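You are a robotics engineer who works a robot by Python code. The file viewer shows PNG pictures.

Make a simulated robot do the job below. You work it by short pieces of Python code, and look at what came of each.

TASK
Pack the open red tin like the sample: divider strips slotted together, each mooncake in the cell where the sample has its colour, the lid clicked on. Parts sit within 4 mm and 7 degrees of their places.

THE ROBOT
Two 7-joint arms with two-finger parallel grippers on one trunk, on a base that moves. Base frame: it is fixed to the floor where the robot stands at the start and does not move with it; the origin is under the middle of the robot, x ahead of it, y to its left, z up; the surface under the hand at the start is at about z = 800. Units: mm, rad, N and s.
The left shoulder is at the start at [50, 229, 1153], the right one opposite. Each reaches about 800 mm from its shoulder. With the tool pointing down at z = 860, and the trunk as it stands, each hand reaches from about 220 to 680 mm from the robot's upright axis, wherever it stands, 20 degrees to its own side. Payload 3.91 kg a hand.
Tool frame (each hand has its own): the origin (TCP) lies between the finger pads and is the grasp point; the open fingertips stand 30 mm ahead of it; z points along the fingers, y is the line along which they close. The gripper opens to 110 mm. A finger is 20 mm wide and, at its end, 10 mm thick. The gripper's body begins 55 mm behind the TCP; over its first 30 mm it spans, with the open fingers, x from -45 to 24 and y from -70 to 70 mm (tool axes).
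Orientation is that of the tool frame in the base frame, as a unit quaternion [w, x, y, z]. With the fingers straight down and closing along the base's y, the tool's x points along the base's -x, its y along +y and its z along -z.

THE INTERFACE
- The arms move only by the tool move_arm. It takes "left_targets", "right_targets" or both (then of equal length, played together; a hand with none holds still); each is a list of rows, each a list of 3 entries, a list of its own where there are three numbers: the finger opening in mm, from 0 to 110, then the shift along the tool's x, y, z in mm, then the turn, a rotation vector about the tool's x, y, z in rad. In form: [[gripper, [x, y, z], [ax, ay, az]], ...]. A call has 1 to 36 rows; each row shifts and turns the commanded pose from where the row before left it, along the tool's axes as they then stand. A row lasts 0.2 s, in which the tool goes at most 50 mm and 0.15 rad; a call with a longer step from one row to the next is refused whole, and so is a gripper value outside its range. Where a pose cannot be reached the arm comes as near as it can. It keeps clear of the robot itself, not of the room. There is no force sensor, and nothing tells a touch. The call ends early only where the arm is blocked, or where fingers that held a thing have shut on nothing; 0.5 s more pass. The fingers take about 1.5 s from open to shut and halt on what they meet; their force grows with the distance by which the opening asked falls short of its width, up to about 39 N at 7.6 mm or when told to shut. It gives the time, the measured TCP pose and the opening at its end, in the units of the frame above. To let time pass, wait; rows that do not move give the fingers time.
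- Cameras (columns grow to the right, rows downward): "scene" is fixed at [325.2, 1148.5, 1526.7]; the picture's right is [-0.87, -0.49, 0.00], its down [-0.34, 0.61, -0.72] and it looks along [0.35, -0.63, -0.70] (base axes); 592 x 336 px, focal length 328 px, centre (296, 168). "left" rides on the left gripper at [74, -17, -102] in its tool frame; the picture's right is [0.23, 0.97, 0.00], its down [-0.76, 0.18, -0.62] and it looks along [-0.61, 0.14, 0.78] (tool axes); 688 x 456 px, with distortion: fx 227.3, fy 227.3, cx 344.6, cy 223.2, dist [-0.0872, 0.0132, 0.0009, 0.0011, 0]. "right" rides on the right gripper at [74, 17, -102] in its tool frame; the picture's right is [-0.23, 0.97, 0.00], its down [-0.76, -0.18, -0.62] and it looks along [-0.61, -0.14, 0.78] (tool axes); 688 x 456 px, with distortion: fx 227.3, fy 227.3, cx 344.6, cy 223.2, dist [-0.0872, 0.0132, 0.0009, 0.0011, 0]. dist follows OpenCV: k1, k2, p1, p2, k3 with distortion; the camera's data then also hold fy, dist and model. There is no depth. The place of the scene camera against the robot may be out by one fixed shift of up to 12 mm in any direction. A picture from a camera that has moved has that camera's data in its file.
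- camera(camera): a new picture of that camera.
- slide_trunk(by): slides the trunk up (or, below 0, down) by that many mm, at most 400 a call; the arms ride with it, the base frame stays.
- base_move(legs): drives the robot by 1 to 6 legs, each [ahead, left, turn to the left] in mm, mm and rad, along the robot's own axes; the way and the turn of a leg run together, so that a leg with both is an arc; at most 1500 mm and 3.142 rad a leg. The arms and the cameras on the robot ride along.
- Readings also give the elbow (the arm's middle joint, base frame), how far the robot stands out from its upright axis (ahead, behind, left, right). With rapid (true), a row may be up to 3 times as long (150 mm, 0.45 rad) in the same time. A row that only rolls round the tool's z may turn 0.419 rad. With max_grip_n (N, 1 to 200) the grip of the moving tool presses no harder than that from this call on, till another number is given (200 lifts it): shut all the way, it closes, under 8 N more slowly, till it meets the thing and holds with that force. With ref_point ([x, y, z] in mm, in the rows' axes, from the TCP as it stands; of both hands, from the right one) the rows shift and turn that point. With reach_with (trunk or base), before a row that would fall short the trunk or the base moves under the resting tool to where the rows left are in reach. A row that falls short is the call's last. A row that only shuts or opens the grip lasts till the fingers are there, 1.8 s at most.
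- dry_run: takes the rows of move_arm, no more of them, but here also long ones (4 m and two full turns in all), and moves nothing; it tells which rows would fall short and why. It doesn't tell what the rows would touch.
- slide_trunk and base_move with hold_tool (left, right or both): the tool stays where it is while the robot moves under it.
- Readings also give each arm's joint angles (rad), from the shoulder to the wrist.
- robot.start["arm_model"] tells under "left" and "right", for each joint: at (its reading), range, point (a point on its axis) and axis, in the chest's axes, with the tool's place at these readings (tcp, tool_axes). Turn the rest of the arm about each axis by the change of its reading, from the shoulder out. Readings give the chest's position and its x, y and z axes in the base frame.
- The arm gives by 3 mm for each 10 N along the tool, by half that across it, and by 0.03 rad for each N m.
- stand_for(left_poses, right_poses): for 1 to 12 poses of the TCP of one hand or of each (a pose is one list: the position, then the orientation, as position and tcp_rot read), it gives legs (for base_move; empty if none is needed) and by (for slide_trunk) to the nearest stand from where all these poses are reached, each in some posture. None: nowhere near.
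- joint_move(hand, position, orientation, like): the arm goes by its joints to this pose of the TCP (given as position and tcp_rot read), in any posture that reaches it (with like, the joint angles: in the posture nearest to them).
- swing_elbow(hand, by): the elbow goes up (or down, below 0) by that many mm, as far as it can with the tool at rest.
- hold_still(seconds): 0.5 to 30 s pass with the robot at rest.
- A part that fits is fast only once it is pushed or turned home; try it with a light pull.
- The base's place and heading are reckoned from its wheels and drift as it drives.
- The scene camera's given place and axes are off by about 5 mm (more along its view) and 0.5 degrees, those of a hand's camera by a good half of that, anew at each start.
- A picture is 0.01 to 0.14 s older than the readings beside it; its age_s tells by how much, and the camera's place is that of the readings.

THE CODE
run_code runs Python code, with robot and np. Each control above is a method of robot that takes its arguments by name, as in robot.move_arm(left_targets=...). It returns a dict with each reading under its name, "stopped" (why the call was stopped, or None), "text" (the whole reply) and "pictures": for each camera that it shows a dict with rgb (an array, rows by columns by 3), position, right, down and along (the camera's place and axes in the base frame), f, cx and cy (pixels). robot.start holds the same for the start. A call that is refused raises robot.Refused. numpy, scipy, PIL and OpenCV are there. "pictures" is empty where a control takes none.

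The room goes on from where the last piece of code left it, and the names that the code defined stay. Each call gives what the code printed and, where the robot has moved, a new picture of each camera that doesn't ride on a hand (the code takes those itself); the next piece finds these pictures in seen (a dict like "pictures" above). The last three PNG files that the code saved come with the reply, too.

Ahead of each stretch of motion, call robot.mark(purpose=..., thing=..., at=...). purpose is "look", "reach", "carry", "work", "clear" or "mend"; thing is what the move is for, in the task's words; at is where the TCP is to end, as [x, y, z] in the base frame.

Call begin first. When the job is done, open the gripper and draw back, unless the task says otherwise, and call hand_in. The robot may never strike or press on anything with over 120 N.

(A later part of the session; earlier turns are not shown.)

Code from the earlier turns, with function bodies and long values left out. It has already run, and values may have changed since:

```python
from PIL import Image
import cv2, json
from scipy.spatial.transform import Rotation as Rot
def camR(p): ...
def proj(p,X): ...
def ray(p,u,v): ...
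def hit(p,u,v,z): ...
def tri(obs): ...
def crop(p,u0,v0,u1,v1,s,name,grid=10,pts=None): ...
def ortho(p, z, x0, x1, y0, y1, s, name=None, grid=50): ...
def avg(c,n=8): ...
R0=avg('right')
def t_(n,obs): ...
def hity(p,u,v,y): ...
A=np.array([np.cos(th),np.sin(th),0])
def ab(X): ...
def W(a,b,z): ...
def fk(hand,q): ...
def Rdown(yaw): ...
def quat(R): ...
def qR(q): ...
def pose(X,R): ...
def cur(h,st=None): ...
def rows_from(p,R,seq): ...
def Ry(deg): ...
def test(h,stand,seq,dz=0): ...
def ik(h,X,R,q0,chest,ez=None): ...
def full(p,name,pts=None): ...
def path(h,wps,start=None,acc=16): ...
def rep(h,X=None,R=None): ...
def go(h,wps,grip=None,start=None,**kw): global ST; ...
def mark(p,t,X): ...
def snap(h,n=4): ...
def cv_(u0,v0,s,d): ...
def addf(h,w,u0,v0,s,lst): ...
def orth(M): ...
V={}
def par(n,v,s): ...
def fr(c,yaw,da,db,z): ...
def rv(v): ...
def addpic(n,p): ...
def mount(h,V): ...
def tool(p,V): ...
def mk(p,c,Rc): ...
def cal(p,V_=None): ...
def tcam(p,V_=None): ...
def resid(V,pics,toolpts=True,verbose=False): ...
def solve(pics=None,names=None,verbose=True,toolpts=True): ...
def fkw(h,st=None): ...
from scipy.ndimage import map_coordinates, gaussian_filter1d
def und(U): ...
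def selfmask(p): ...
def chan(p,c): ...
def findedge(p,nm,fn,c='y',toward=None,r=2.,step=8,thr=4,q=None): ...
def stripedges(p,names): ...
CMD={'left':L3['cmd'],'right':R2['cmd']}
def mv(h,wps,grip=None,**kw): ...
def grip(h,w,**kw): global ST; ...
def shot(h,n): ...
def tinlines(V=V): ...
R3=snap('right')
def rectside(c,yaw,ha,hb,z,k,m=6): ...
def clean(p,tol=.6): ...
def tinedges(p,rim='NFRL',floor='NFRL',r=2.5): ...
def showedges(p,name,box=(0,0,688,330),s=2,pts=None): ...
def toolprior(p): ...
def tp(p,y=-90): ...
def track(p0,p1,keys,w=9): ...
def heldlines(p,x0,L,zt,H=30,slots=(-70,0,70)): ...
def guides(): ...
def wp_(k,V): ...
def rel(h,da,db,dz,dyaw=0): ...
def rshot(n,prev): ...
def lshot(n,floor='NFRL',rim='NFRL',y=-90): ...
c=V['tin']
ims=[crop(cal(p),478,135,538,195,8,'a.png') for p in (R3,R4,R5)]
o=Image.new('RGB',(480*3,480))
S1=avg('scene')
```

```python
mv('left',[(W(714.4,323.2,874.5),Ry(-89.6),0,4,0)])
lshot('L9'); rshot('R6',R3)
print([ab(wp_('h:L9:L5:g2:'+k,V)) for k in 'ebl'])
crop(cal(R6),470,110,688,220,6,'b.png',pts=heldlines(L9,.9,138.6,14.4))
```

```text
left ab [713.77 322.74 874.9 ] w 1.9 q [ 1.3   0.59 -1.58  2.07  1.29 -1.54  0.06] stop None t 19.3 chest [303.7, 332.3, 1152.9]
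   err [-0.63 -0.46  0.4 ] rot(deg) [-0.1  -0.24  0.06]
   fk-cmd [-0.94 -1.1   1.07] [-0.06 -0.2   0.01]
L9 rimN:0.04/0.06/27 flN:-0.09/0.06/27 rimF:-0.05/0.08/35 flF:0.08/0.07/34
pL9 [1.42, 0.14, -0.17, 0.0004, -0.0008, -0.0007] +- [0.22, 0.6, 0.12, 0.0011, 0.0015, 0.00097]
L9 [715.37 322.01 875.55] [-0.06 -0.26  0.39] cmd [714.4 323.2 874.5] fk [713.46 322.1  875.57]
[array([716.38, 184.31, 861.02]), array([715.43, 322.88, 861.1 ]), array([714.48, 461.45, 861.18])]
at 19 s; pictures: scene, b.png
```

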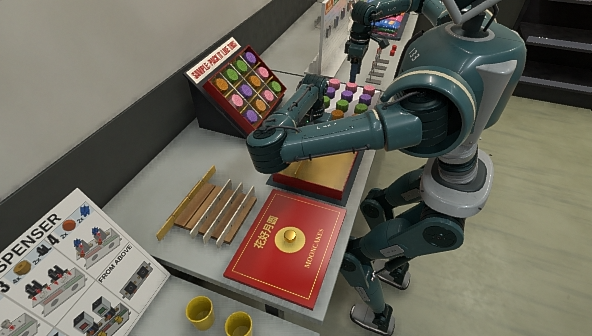

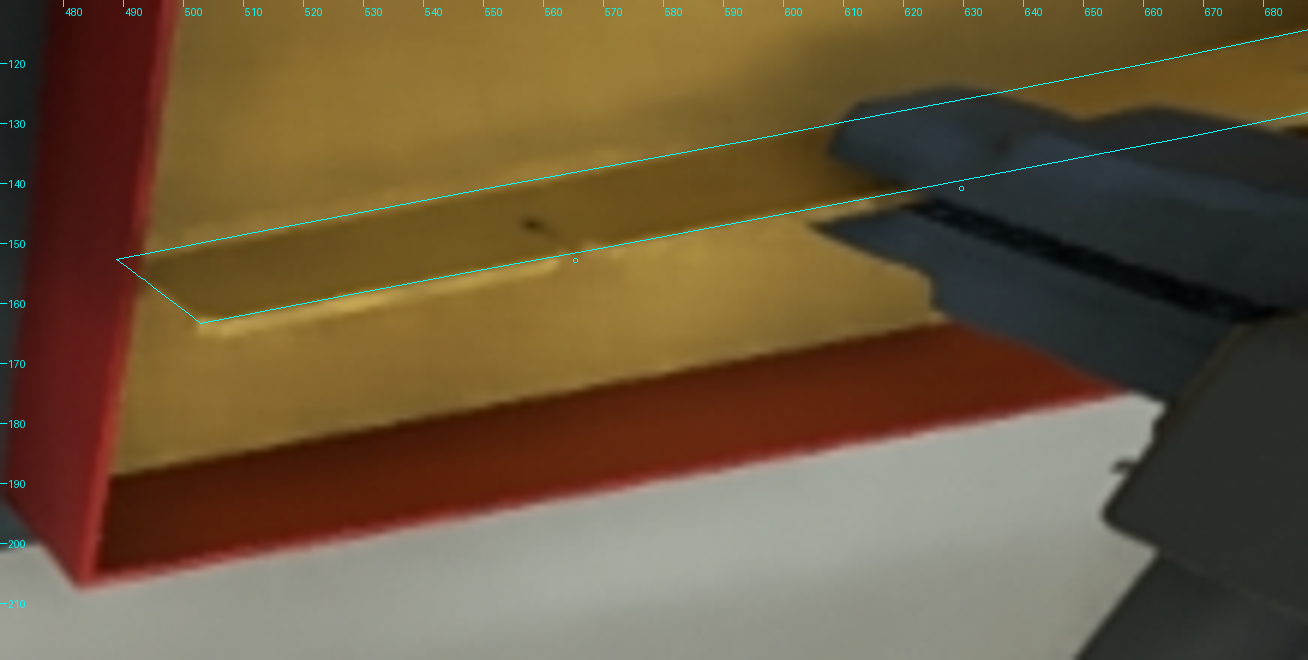

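```python
mv('left',[(W(713.9,323.2,871),Ry(-89.68),0,6,2),(W(713.9,323.2,850),Ry(-89.68),0,6,0)])
lshot('L10'); rshot('R7',R3)
print([ab(wp_('h:L10:L5:g2:'+k,V)) for k in 'ebl'])
showedges(L10,'a.png',pts=guides()+heldlines(L10,.9,138.6,14.4)[1:])
crop(cal(R7),470,110,688,220,6,'b.png',pts=heldlines(L10,.9,138.6,14.4))
```

```text
left ab [712.29 324.37 850.3 ] w 1.9 q [ 1.25  0.59 -1.61  2.04  1.24 -1.51  0.05] stop None t 20.6 chest [303.6, 332.5, 1152.9]
   err [-1.61  1.17  0.3 ] rot(deg) [ 0.31 -0.18  0.14]
   fk-cmd [-2.22  0.04  0.94] [ 0.22 -0.06  0.11]
L10 rimN:-0.05/0.22/27 flN:0.05/0.08/27 rimF:-0.06/0.06/36 flF:0.05/0.06/34
pL10 [0.94, 0.11, 0.0533, 0.0002, -0.0004, -0.0006] +- [0.21, 0.6, 0.11, 0.0011, 0.0015, 0.00098]
L10 [713.69 323.48 851.17] [ 0.25 -0.14  0.4 ] cmd [713.9 323.2 850. ] fk [711.68 323.24 850.94]
[array([714.69, 185.87, 835.88]), array([713.72, 324.43, 836.73]), array([712.75, 463.  , 837.58])]
at 21 s; pictures: scene, a.png, b.png
```

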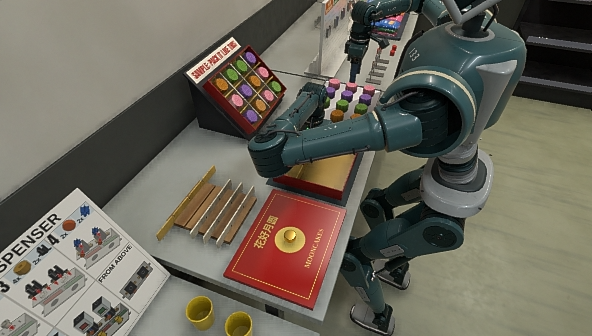

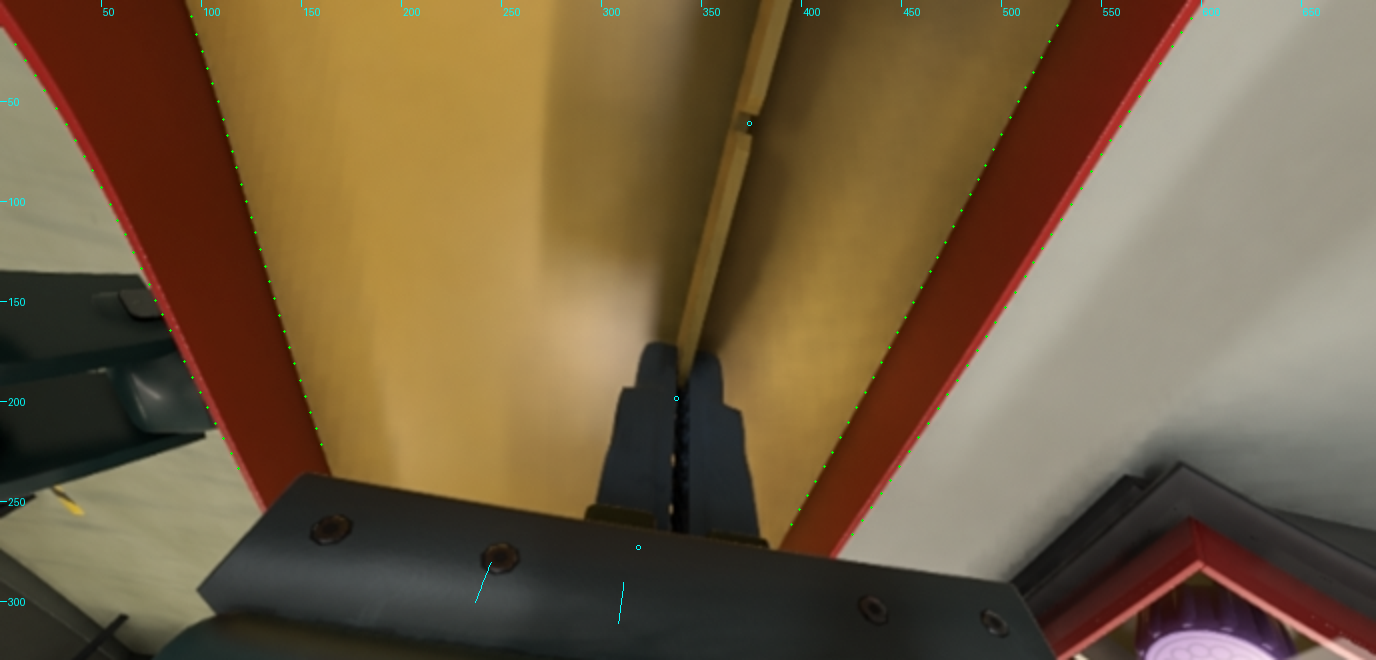

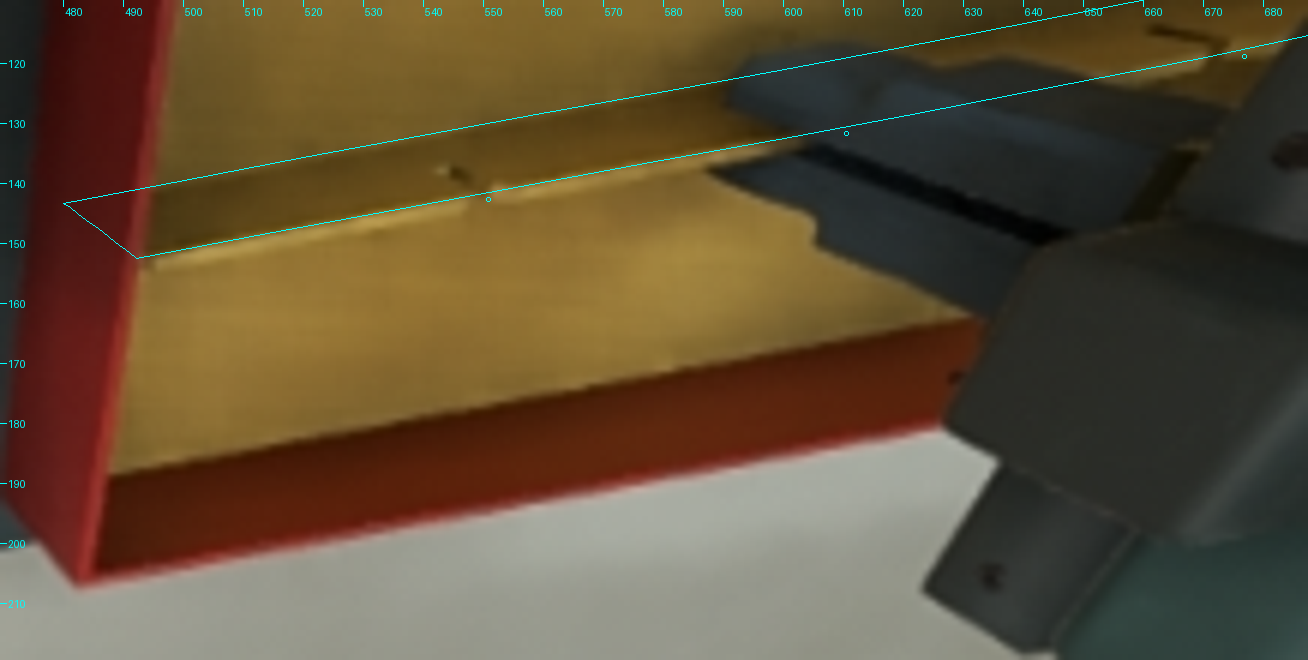

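```python
mark('work','gold divider strip',W(714,323,847))
mv('left',[(W(714.1,323.0,846.5),Ry(-89.7),0,4,0)])
lshot('L11')
print([ab(wp_('h:L11:L5:g2:'+k,V)) for k in 'ebl'])
```

```text
left ab [712.28 322.96 847.5 ] w 1.9 q [ 1.25  0.58 -1.61  2.03  1.23 -1.51  0.05] stop None t 21.3 chest [303.4, 332.2, 1153.0]
   err [-1.82 -0.04  1.  ] rot(deg) [ 0.66  0.12 -0.  ]
   fk-cmd [-1.42  0.24  2.22] [ 0.66 -0.02  0.1 ]
L11 rimN:-0.09/0.29/27 flN:0.05/0.06/27 rimF:-0.07/0.06/36 flF:0.03/0.05/35
pL11 [1.67, 0.15, 0.31, 0.0014, -0.0004, 0.0007] +- [0.21, 0.61, 0.11, 0.0011, 0.0015, 0.00099]
L11 [714.92 322.67 848.47] [0.73 0.01 0.4 ] cmd [714.1 323.  846.5] fk [712.68 323.24 848.72]
[array([715.88, 185.18, 832.03]), array([714.92, 323.74, 834.03]), array([713.95, 462.29, 836.04])]
at 21 s; pictures: scene
```

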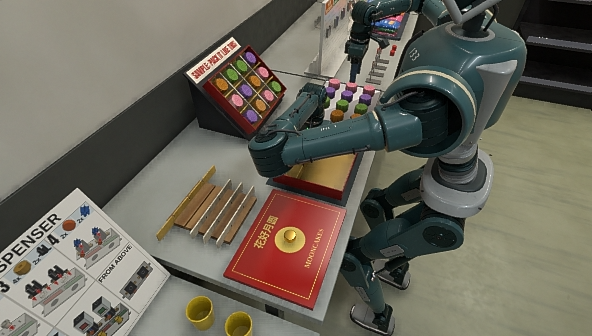

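```python
rshot('R8',R3)
ims=[crop(tcam(p),345,0,405,110,6,'a.png',pts=[[70.9,0,14.4]]) for p in (L5,L7,L10,L11)]
o=Image.new('RGB',(360*4,660)); [o.paste(im,(360*i,0)) for i,im in enumerate(ims)]; o.save('a.png')
crop(cal(R8),470,90,688,200,6,'b.png',pts=heldlines(L11,.9,138.6,14.4,28))
def trk(p0,p1,uv,w=8):
    g0=cv2.cvtColor(p0['rgb'],cv2.COLOR_RGB2GRAY); g1=cv2.cvtColor(p1['rgb'],cv2.COLOR_RGB2GRAY)
    U=np.array(uv,np.float32); return cv2.calcOpticalFlowPyrLK(g0,g1,U,None,winSize=(2*w+1,2*w+1),maxLevel=1)[0]-U
def vedge(p,u,v0,v1,sign):
    I=chan(p,'y')[:,u-2:u+3].mean(1); s=np.arange(v0,v1,.05); g=sign*gaussian_filter1d(np.interp(s,np.arange(len(I)),I),10,order=1); return s[g.argmax()]
def hita(q,u,v,a):
    d=ray(q,u,v); return ab(q['position']+d*(a-q['position']@A)/(d@A))
for p,l in ((R3,L6),(R4,L7),(R6,L9),(R7,L10),(R8,L11)):
    t,R=tool(l,V); out=[]
    for x in (-120,-90,-45):
        X=t+R@np.array([x,-1.5,14.4]); u,v=proj(cal(p),X); u=int(round(u)); top=hita(cal(p),u,vedge(p,u,v-3,v+3,1),X@A)
        X2=t+R@np.array([x,-1.5,43]); u,v=proj(cal(p),X2); u=int(round(u)); bot=hita(cal(p),u,vedge(p,u,v-3,v+3,-1),X2@A)
        out.append((round(X[2],1),round(top[2],1),round(bot[2],1)))
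    print(p['name'],np.array(out).tolist())
```

```text
R3 [[902.0, 902.1, 873.9], [902.0, 902.0, 874.2], [902.0, 902.1, 874.0]]
R4 [[876.3, 875.7, 847.4], [876.4, 875.4, 847.2], [876.4, 875.7, 847.4]]
R6 [[861.3, 861.7, 833.5], [861.2, 861.5, 833.2], [861.2, 861.0, 832.8]]
R7 [[836.2, 836.5, 808.3], [836.4, 836.6, 808.1], [836.6, 836.1, 807.5]]
R8 [[832.5, 832.8, 805.4], [832.9, 832.9, 805.0], [833.5, 832.7, 805.1]]
at 21 s; pictures: a.png, b.png
```

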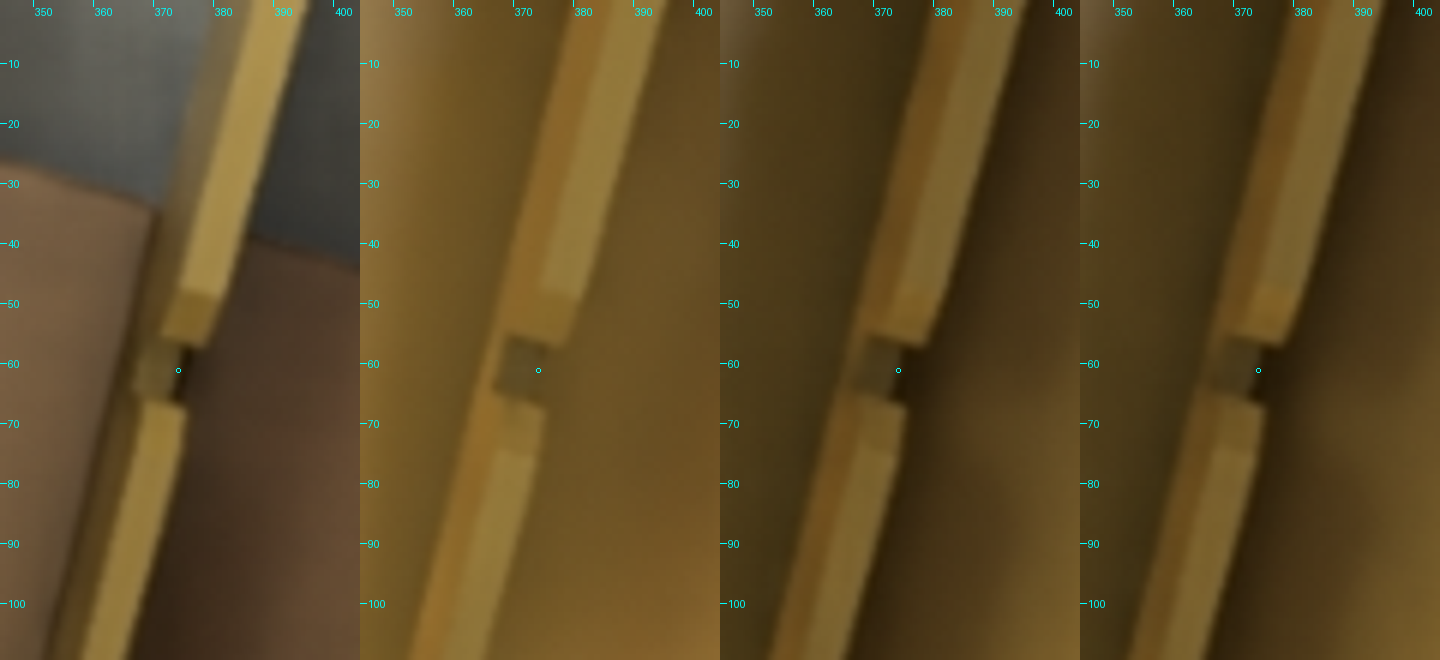

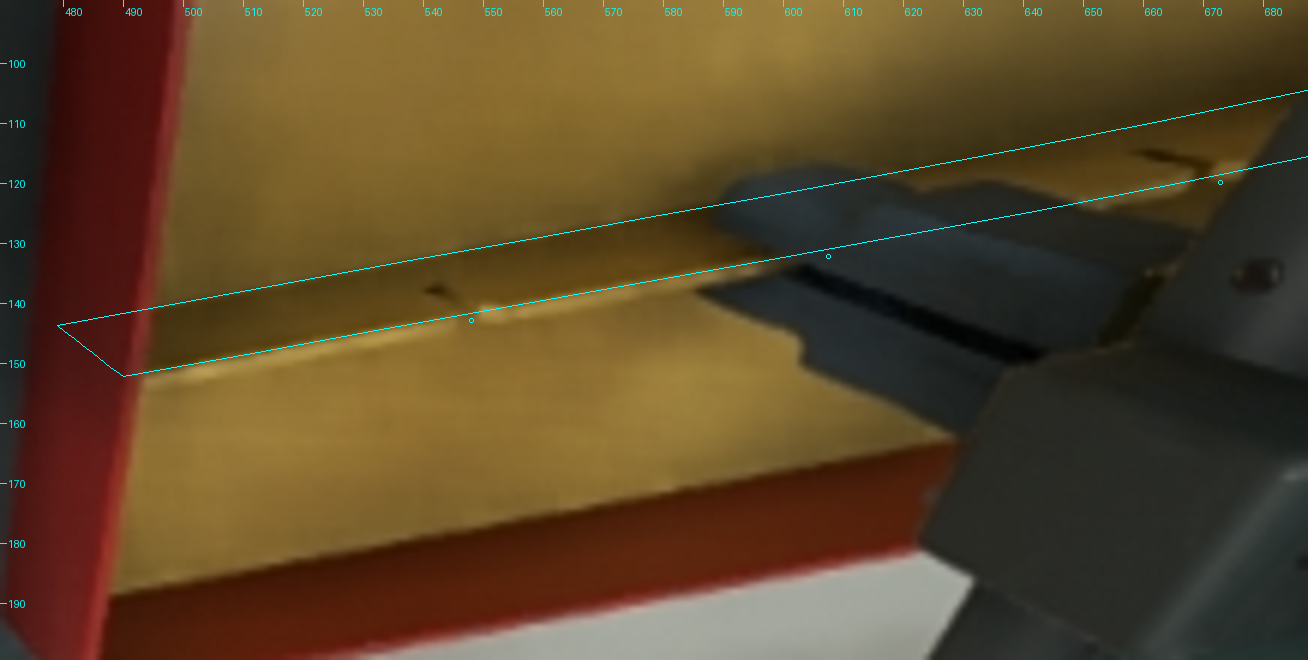

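```python
print({k:V[k] for k in ['g1','w1','w2','w3']})
mark('clear','gold divider strip',W(714,323,900))
grip('left',22)
lshot('L12')
g=V['g1']
mark('reach','gold divider strip',W(g[0],g[1],848))
mv('left',[(W(714.1,323,905),Ry(-89.7),22,25,25),(W(g[0],g[1],905),Ry(-89.7),22,45,30),(W(g[0],g[1],847.5),Ry(-89.7),22,14,0)])
def rackshot(n,names):
    p=shot('left',n)
    for it in range(3):
        stripedges(p,names); clean(p); solve([n],['p'+n]+[k for k in V if k.startswith('sw') and k[3:]==n],it==2,False)
    tp(p); return p
rackshot('L13',['g1','w1','w2','w3'])
showedges(L12,'b.png')
crop(cal(L13),130,0,480,280,4,'a.png',pts=[wp_('g1'+k,V) for k in 'abc'])
```

```text
{'g1': array([969.19, 632.14]), 'w1': array([892.9 , 631.49]), 'w2': array([854.76, 630.86]), 'w3': array([816.68, 632.33])}
left ab [715.18 322.74 847.2 ] w 22.1 q [ 1.25  0.59 -1.61  2.03  1.24 -1.5   0.04] stop None t 22.1 chest [303.6, 332.4, 1152.9]
   err [ 1.08 -0.26  0.7 ] rot(deg) [0.02 0.32 0.16]
   fk-cmd [-1.12 -0.5   0.52] [0.09 0.34 0.11]
L12 rimN:-0.09/0.26/25 flN:0.07/0.07/27 rimF:-0.05/0.06/36 flF:0.04/0.06/33
pL12 [0.76, 0.0974, 0.0151, 0.0013, -0.0002, 0.0] +- [0.2, 0.6, 0.11, 0.0011, 0.0014, 0.00099]
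L12 [715.58 322.25 847.36] [0.13 0.31 0.44] cmd [714.1 323.  846.5] fk [712.98 322.5  847.02]
left ab [969.53 633.68 849.5 ] w 22.1 q [ 1.32  0.82 -1.51  0.92  1.5  -1.38 -1.32] stop None t 25.6 chest [305.3, 331.5, 1152.0]
   err [0.35 1.54 2.  ] rot(deg) [ 0.16 -0.01  0.16]
   fk-cmd [0.18 1.01 1.13] [0.19 0.02 0.15]
L13 g1+:0.02/0.08/27 g1-:0.03/0.08/27 w1+:-0.05/0.11/27 w1-:0.00/0.09/27 w2+:0.03/0.07/27 w2-:0.00/0.04/27 w3+:0.04/0.06/29 w3-:-0.04/0.05/28
pL13 [-0.0928, -0.014, -0.83, -0.0007, -0.0003, -0.0006] +- [0.11, 0.59, 0.15, 0.0011, 0.001, 0.0009]
swgL13 [1.6] +- [0.058]
swwL13 [1.65] +- [0.034]
L13 [969.4  633.18 848.84] [ 0.12 -0.    0.41] cmd [969.19 632.14 847.5 ] fk [969.36 633.14 848.63]
at 26 s; pictures: scene, b.png, a.png
```

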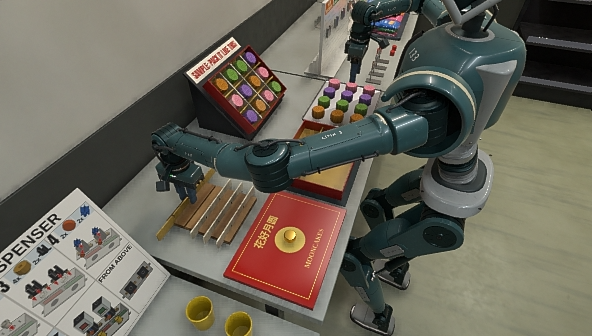

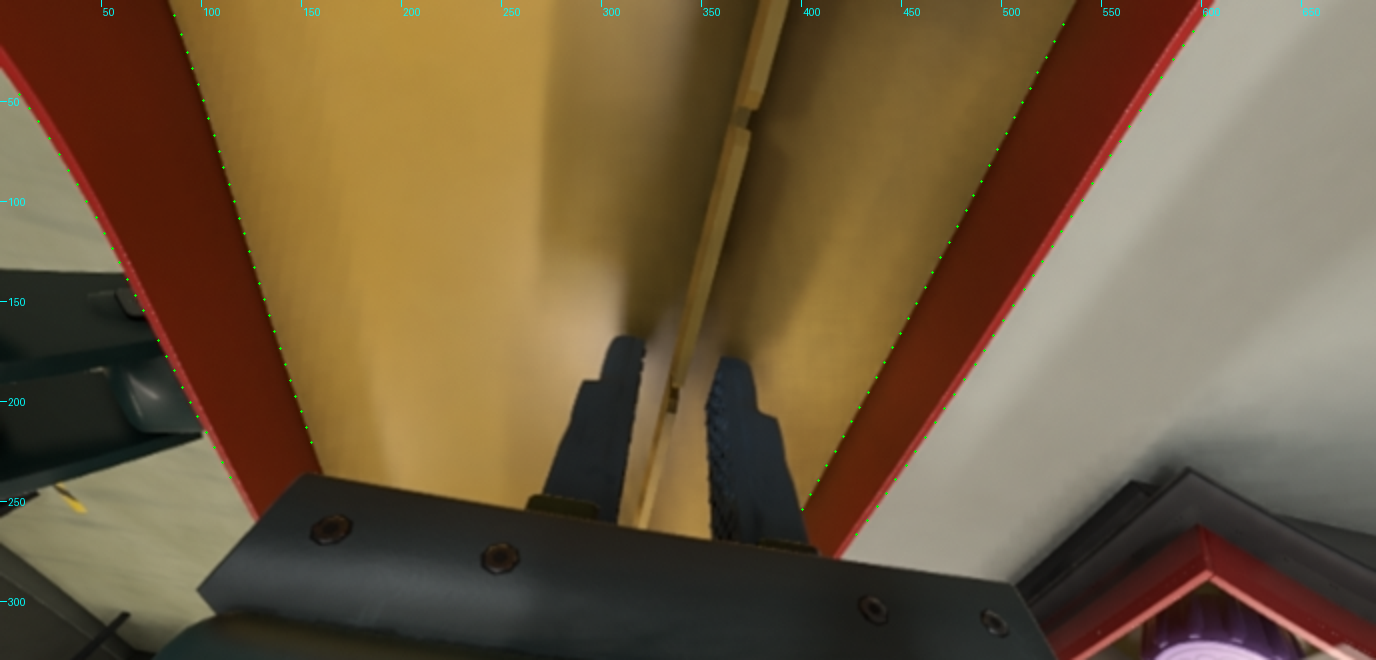

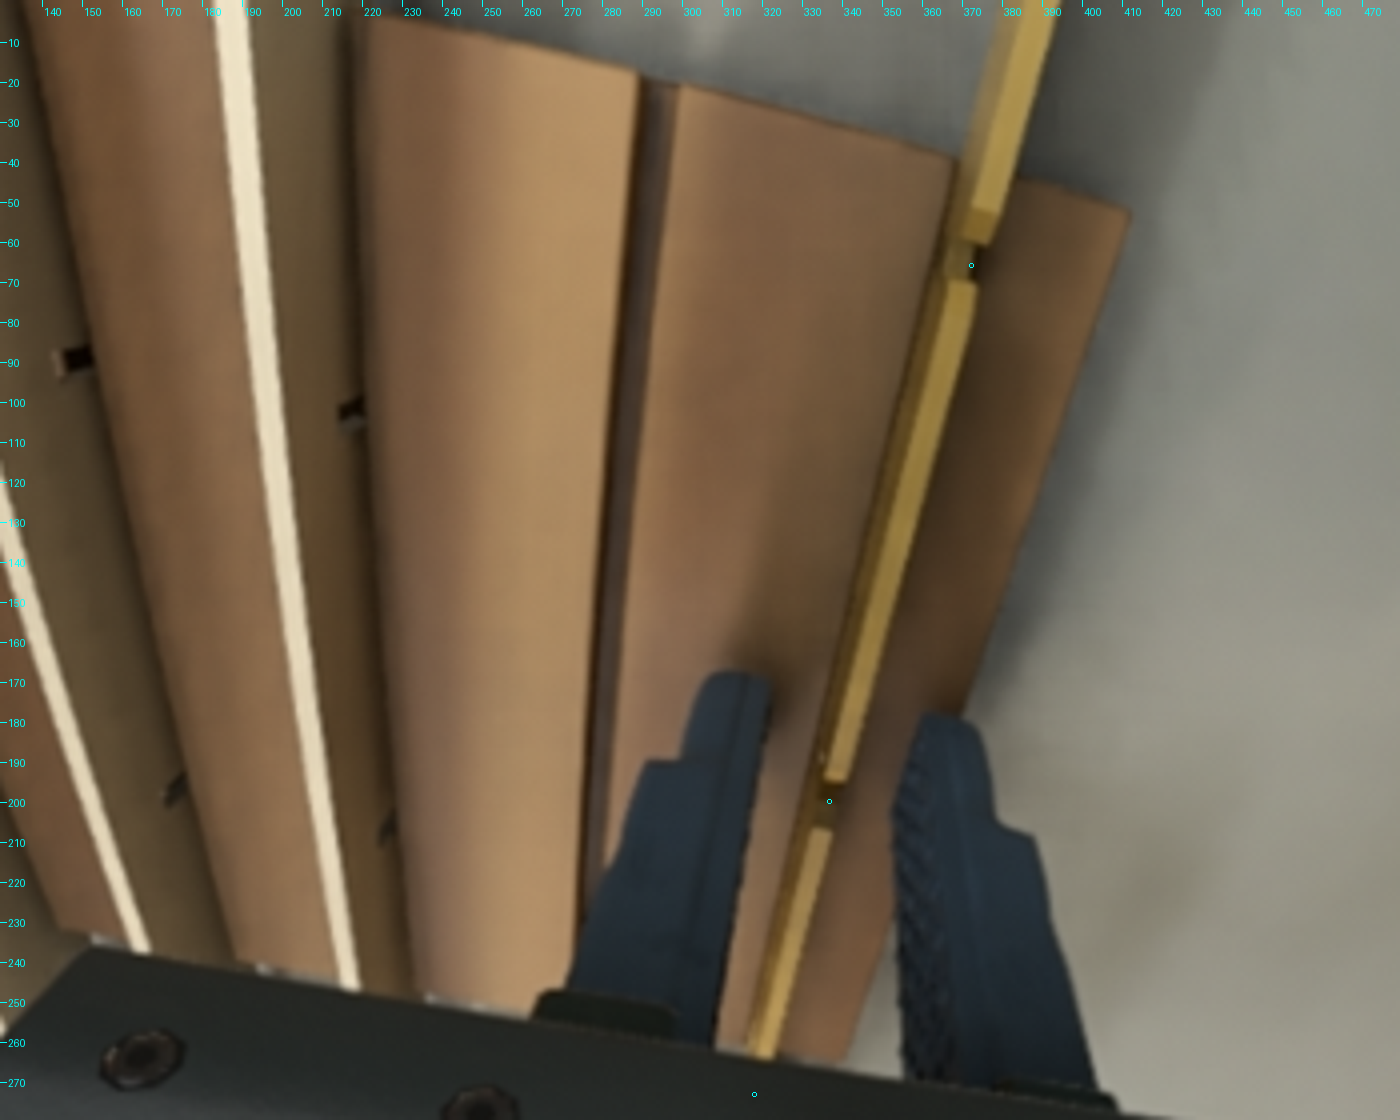

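```python
L13['pts']=cv_(130,0,4,dict(g1a=(973,261),g1b=(829,804)))
grip('left',0)
rackshot('L14',['w1','w2','w3'])
crop(tcam(L14),330,0,420,110,8,'c.png',pts=[[70,0,16]])
mark('carry','gold divider strip',W(644.6,323.8,850))
mv('left',[(W(g[0],g[1],920),Ry(-89.7),0,22,35),(W(644.4,323.8,912),Ry(-89.7),0,45,0)])
lshot('L15'); rshot('R9',R3)
showedges(L15,'a.png',pts=guides())
crop(cal(R9),470,30,688,200,6,'b.png',pts=heldlines(L15,-1,138.6,16,28))
```

```text
left ab [969.62 633.57 849.6 ] w 2.7 q [ 1.32  0.82 -1.51  0.92  1.5  -1.38 -1.32] stop None t 26.4 chest [305.3, 331.5, 1152.0]
   err [0.43 1.43 2.1 ] rot(deg) [ 0.16 -0.01  0.16]
   fk-cmd [0.21 1.   1.19] [0.19 0.02 0.21]
L14 w1+:0.00/0.11/27 w1-:0.04/0.06/27 w2+:0.03/0.07/27 w2-:-0.00/0.05/27 w3+:0.01/0.09/29 w3-:-0.05/0.06/28
pL14 [-0.0342, -0.0052, -0.68, -0.0007, -0.001, -0.001] +- [0.17, 0.59, 0.32, 0.0012, 0.0014, 0.0012]
swwL14 [1.65] +- [0.034]
L14 [969.51 633.11 849.08] [ 0.11 -0.05  0.41] cmd [969.19 632.14 847.5 ] fk [969.39 633.14 848.69]
left ab [641.82 326.27 913.4 ] w 2.6 q [ 1.34  0.57 -1.55  2.32  1.36 -1.62  0.32] stop None t 29.9 chest [303.0, 332.4, 1153.8]
   err [-2.58  2.47  1.4 ] rot(deg) [ 0.16 -0.01  0.16]
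   fk-cmd [-3.97  2.1   2.42] [0.17 0.05 0.17]
L15 rimN:-0.10/0.10/28 flN:0.06/0.13/27 rimF:-0.03/0.08/37 flF:0.06/0.05/34
pL15 [1.87, 0.15, -0.29, 0.0004, -0.0004, -0.001] +- [0.23, 0.61, 0.18, 0.0012, 0.0014, 0.001]
L15 [643.52 325.47 914.01] [ 0.19 -0.01  0.41] cmd [644.4 323.8 912. ] fk [640.43 325.9  914.42]
at 30 s; pictures: scene, c.png, a.png, b.png
```

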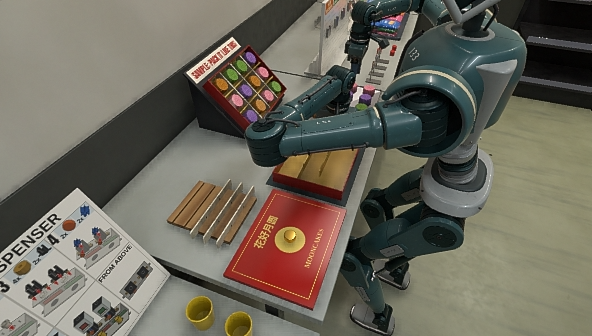

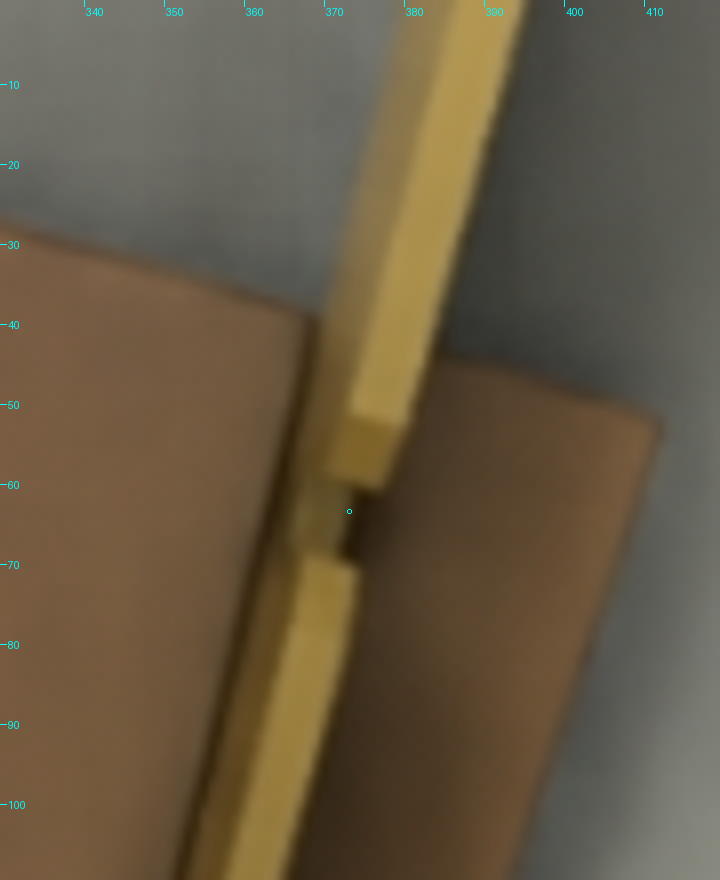

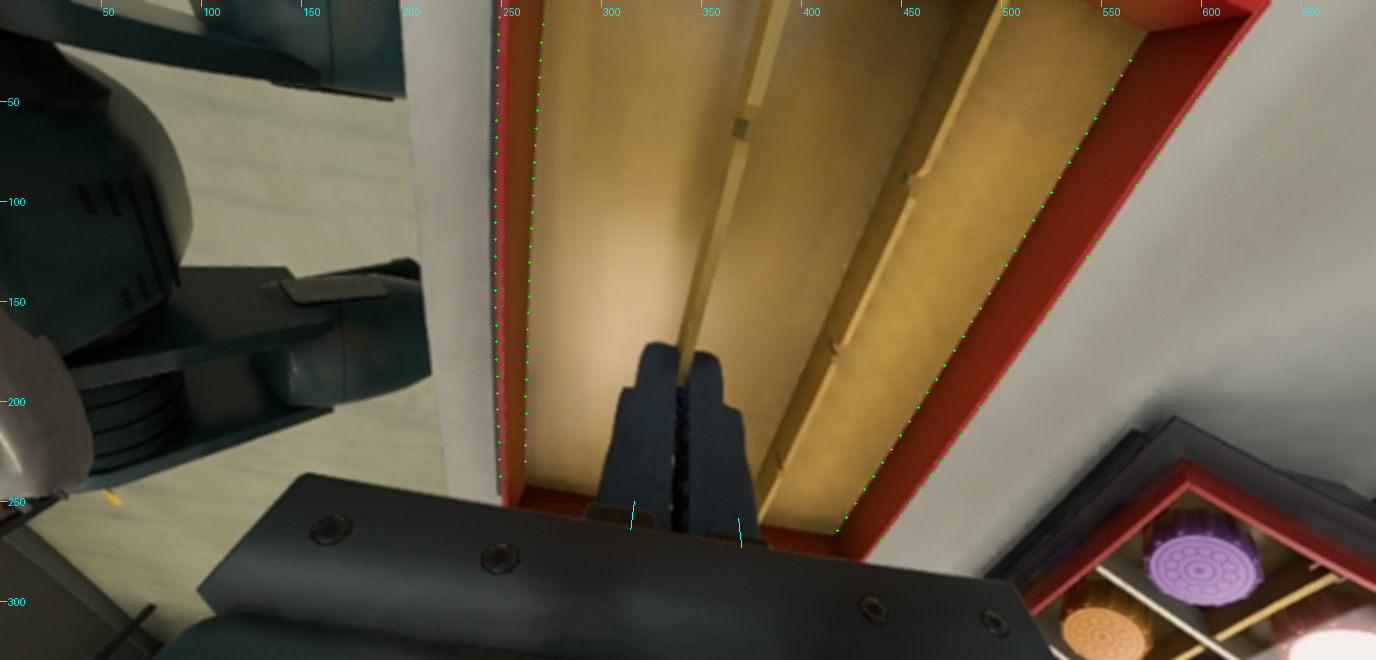

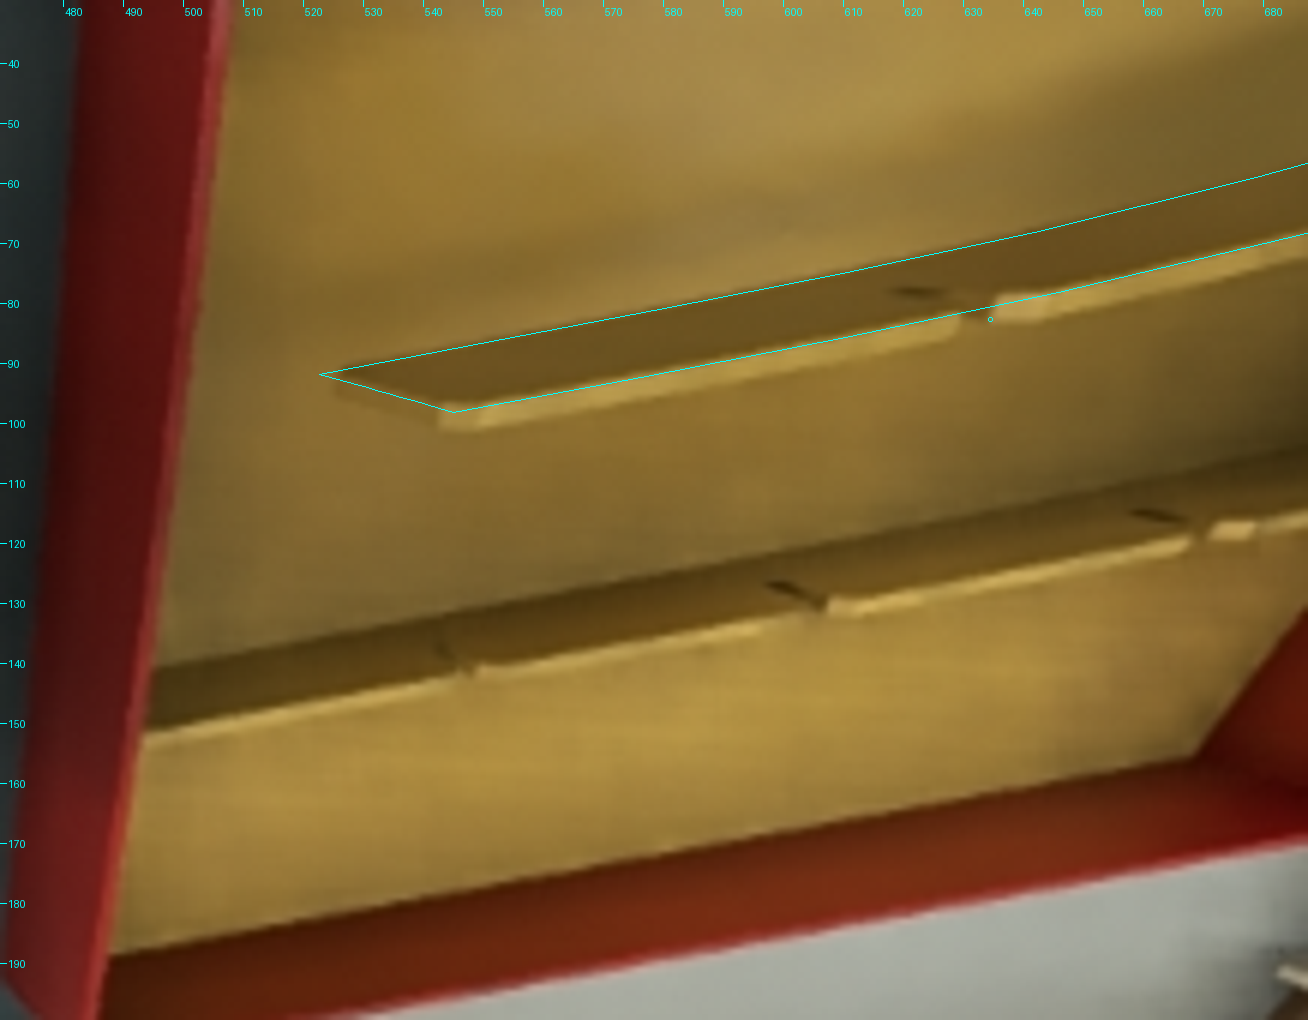

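```python
c=V['tin']; ti=V['tini']
fl=[fr(c,c[2],sa*ti[0],sb*ti[1],ti[2]) for sa in (1,-1) for sb in (1,-1)]
sl=[fr(c,c[2],35,b,834.9) for b in (-70,0,70)]
crop(cal(L15),440,0,650,120,7,'a.png',pts=fl+sl+[wp_('tFL',V)])
crop(cal(L15),240,160,450,290,7,'b.png',pts=fl+sl)
crop(cal(L12),300,30,420,230,6,'c.png',pts=sl)
```

```text
at 30 s; pictures: a.png, b.png, c.png
```

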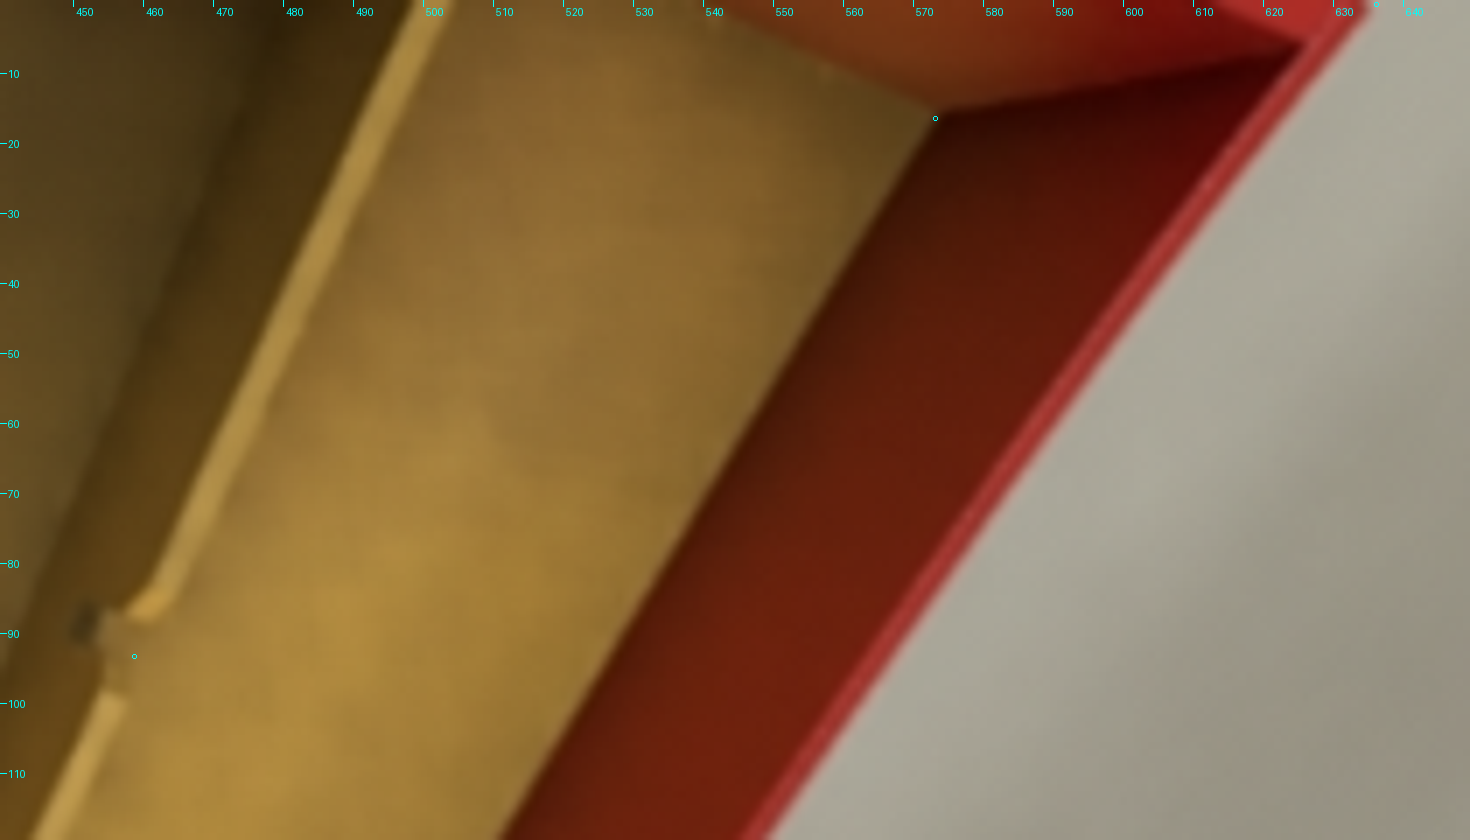

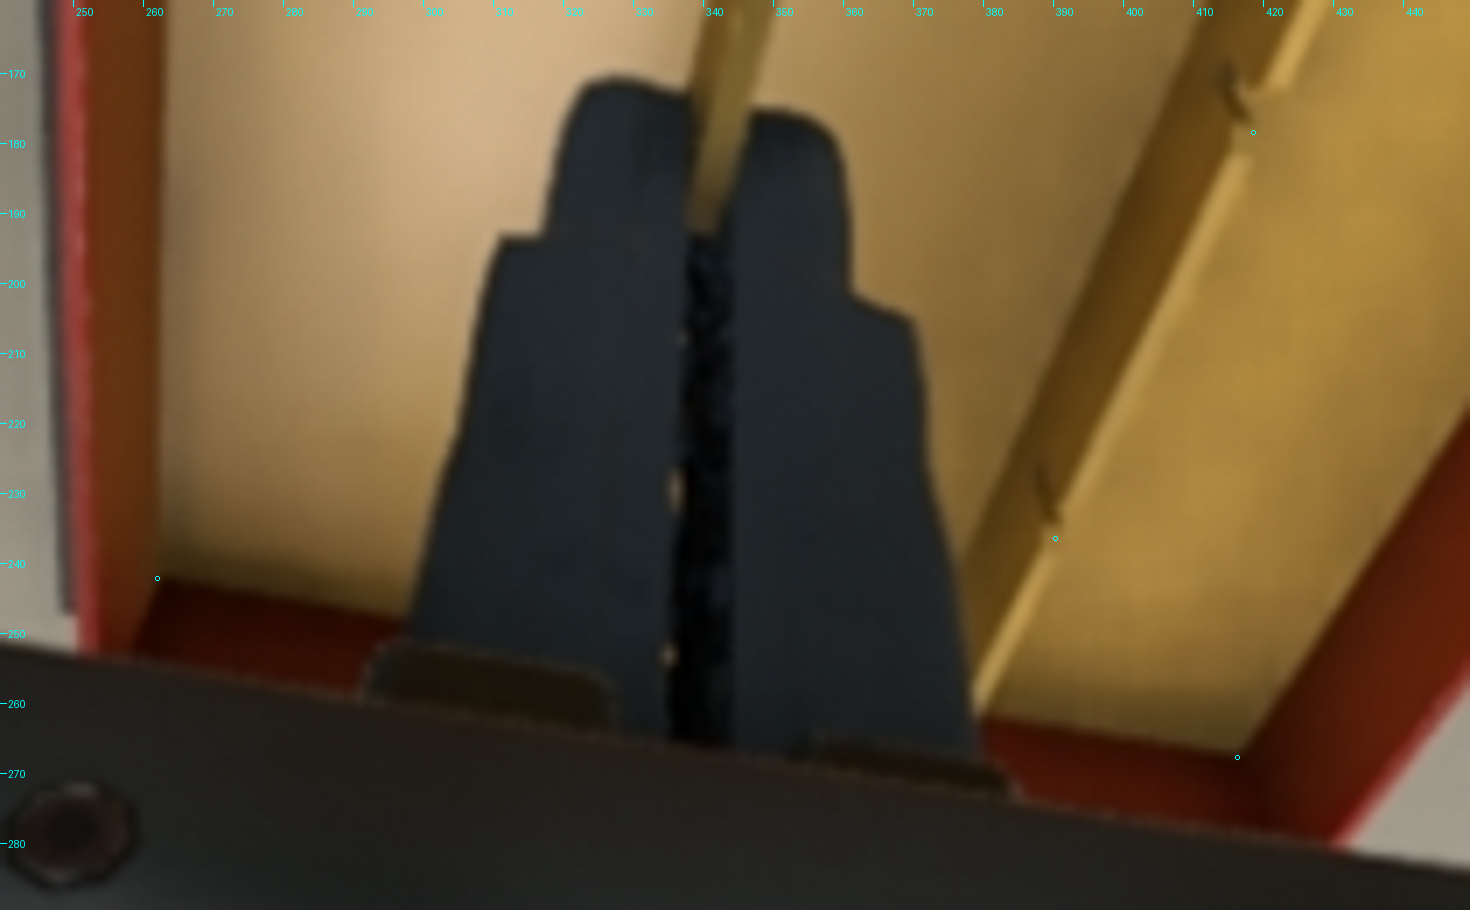

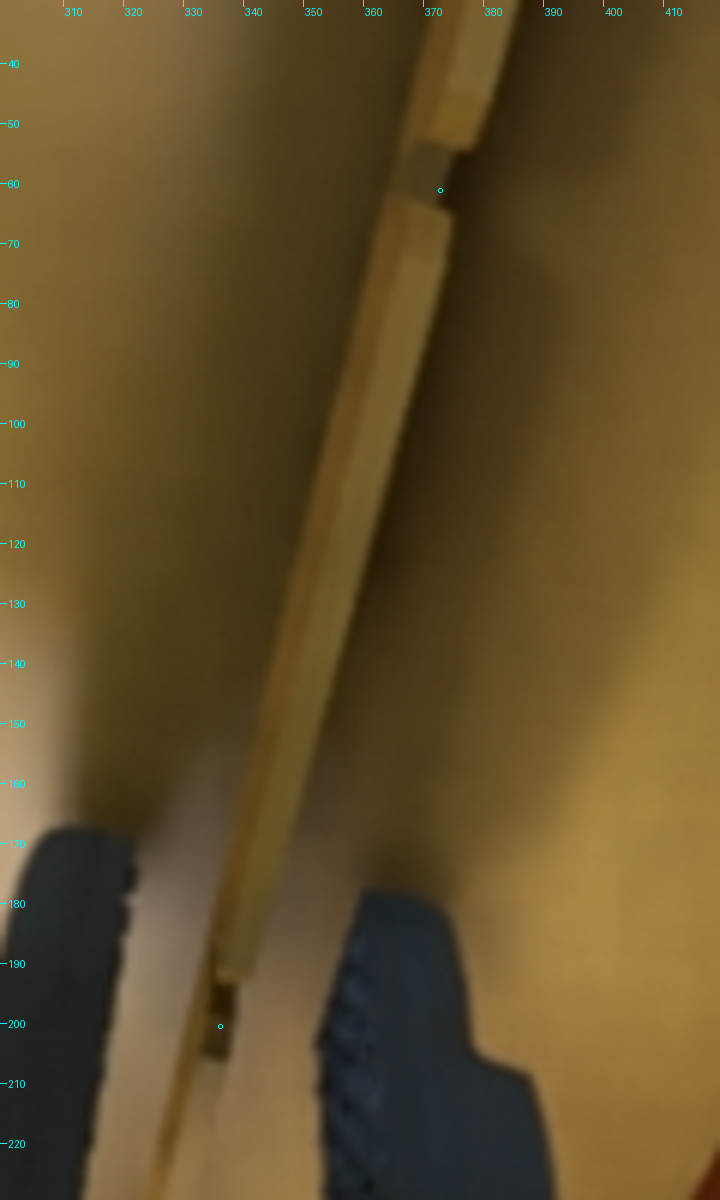

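```python
par('PF',[714.6,323.3,0.0046,834.5],[2,2,.01,2])
wp1=wp_
def wp_(k,V):
    if k[0]=='P': c=V[k[:2]]; return fr(c,c[2],0,dict(a=70,b=0,c=-70)[k[2]],c[3])
    if k[0]=='f': c=V['tin']; s=V['tini']; return fr(c,c[2],s[0]*(1 if k[1]=='F' else -1),s[1]*(1 if k[2]=='L' else -1),s[2])
    return wp1(k,V)
L15['pts']={**cv_(440,0,7,dict(fFL=(937,112),PFa=(134,652))),**cv_(240,160,7,dict(fNR=(158,578),fFR=(1240,755),PFb=(1256,128)))}
L12['pts']=cv_(300,30,6,dict(PFa=(446,177),PFb=(221,1017)))
L14['pts']=cv_(330,0,8,{'h:L14:L14:g1:a':(350,522)})
solve(['L12','L13','L14','L15'],['pL12','pL13','pL14','pL15','PF'],True,False)
tp(L15); print([ab(wp_('h:L15:L14:g1:'+k,V)) for k in 'ebl'])
mv('left',[(W(644.9,323.1,891),Ry(-89.72),0,12,0)])
lshot('L16'); rshot('R10',R3)
sl=[wp_('PF'+k,V) for k in 'abc']
crop(cal(L16),370,60,520,270,6,'a.png',pts=sl)
crop(cal(R10),470,30,688,200,6,'b.png',pts=heldlines(L16,-.6,138.6,16.3,28)+sl)
```

```text
L12 pts rms 0.13 {}
L12 rimN:-0.09/0.26/25 flN:0.07/0.07/27 rimF:-0.05/0.06/36 flF:0.05/0.07/33
L13 pts rms 0.5 {}
L13 g1+:-0.01/0.08/27 g1-:0.00/0.08/27 w1+:-0.04/0.11/27 w1-:0.02/0.09/27 w2+:0.04/0.07/27 w2-:0.01/0.04/27 w3+:0.04/0.07/29 w3-:-0.04/0.05/28
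L14 pts rms 0.25 {}
L14 w1+:-0.00/0.12/27 w1-:0.04/0.06/27 w2+:0.03/0.07/27 w2-:0.00/0.05/27 w3+:0.01/0.08/29 w3-:-0.05/0.06/28
L15 pts rms 0.2 {}
L15 rimN:-0.10/0.10/28 flN:0.05/0.13/27 rimF:-0.02/0.06/37 flF:0.06/0.05/34
pL12 [0.86, -0.47, 0.0179, 0.0013, -0.0002, 0.0001] +- [0.18, 0.33, 0.11, 0.0011, 0.0014, 0.00098]
pL13 [-0.0539, -0.29, -0.88, -0.0007, 0.0, -0.0006] +- [0.067, 0.19, 0.15, 0.0011, 0.00099, 0.00089]
pL14 [0.0081, -0.39, -0.72, -0.0008, -0.0009, -0.0009] +- [0.14, 0.18, 0.31, 0.0012, 0.0014, 0.0012]
pL15 [1.89, -0.0737, -0.29, 0.0002, -0.0005, -0.0015] +- [0.2, 0.28, 0.17, 0.0011, 0.0014, 0.00091]
PF [714.58, 323.31, 0.0032, 834.51] +- [0.28, 0.32, 0.0041, 0.5]
L15 [643.5  325.25 914.01] [ 0.18 -0.01  0.38] cmd [644.4 323.8 912. ] fk [640.43 325.9  914.42]
[array([644.42, 186.11, 897.5 ]), array([643.51, 324.68, 897.65]), array([642.6 , 463.25, 897.81])]
left ab [643.84 323.45 892.7 ] w 2.6 q [ 1.3   0.57 -1.59  2.29  1.29 -1.6   0.3 ] stop None t 30.7 chest [303.0, 332.3, 1153.8]
   err [-1.06  0.35  1.7 ] rot(deg) [ 0.16 -0.01  0.18]
   fk-cmd [-3.16  0.15  1.94] [ 0.19 -0.01  0.1 ]
L16 rimN:-0.02/0.08/28 flN:-0.01/0.13/28 rimF:-0.02/0.07/40 flF:0.03/0.05/36
pL16 [1.4, 0.14, -0.1, 0.0004, -0.0005, -0.001] +- [0.21, 0.6, 0.17, 0.0012, 0.0014, 0.00099]
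L16 [644.77 322.6  892.57] [ 0.19 -0.04  0.36] cmd [644.9 323.1 891. ] fk [641.74 323.25 892.94]
at 31 s; pictures: scene, a.png, b.png
```

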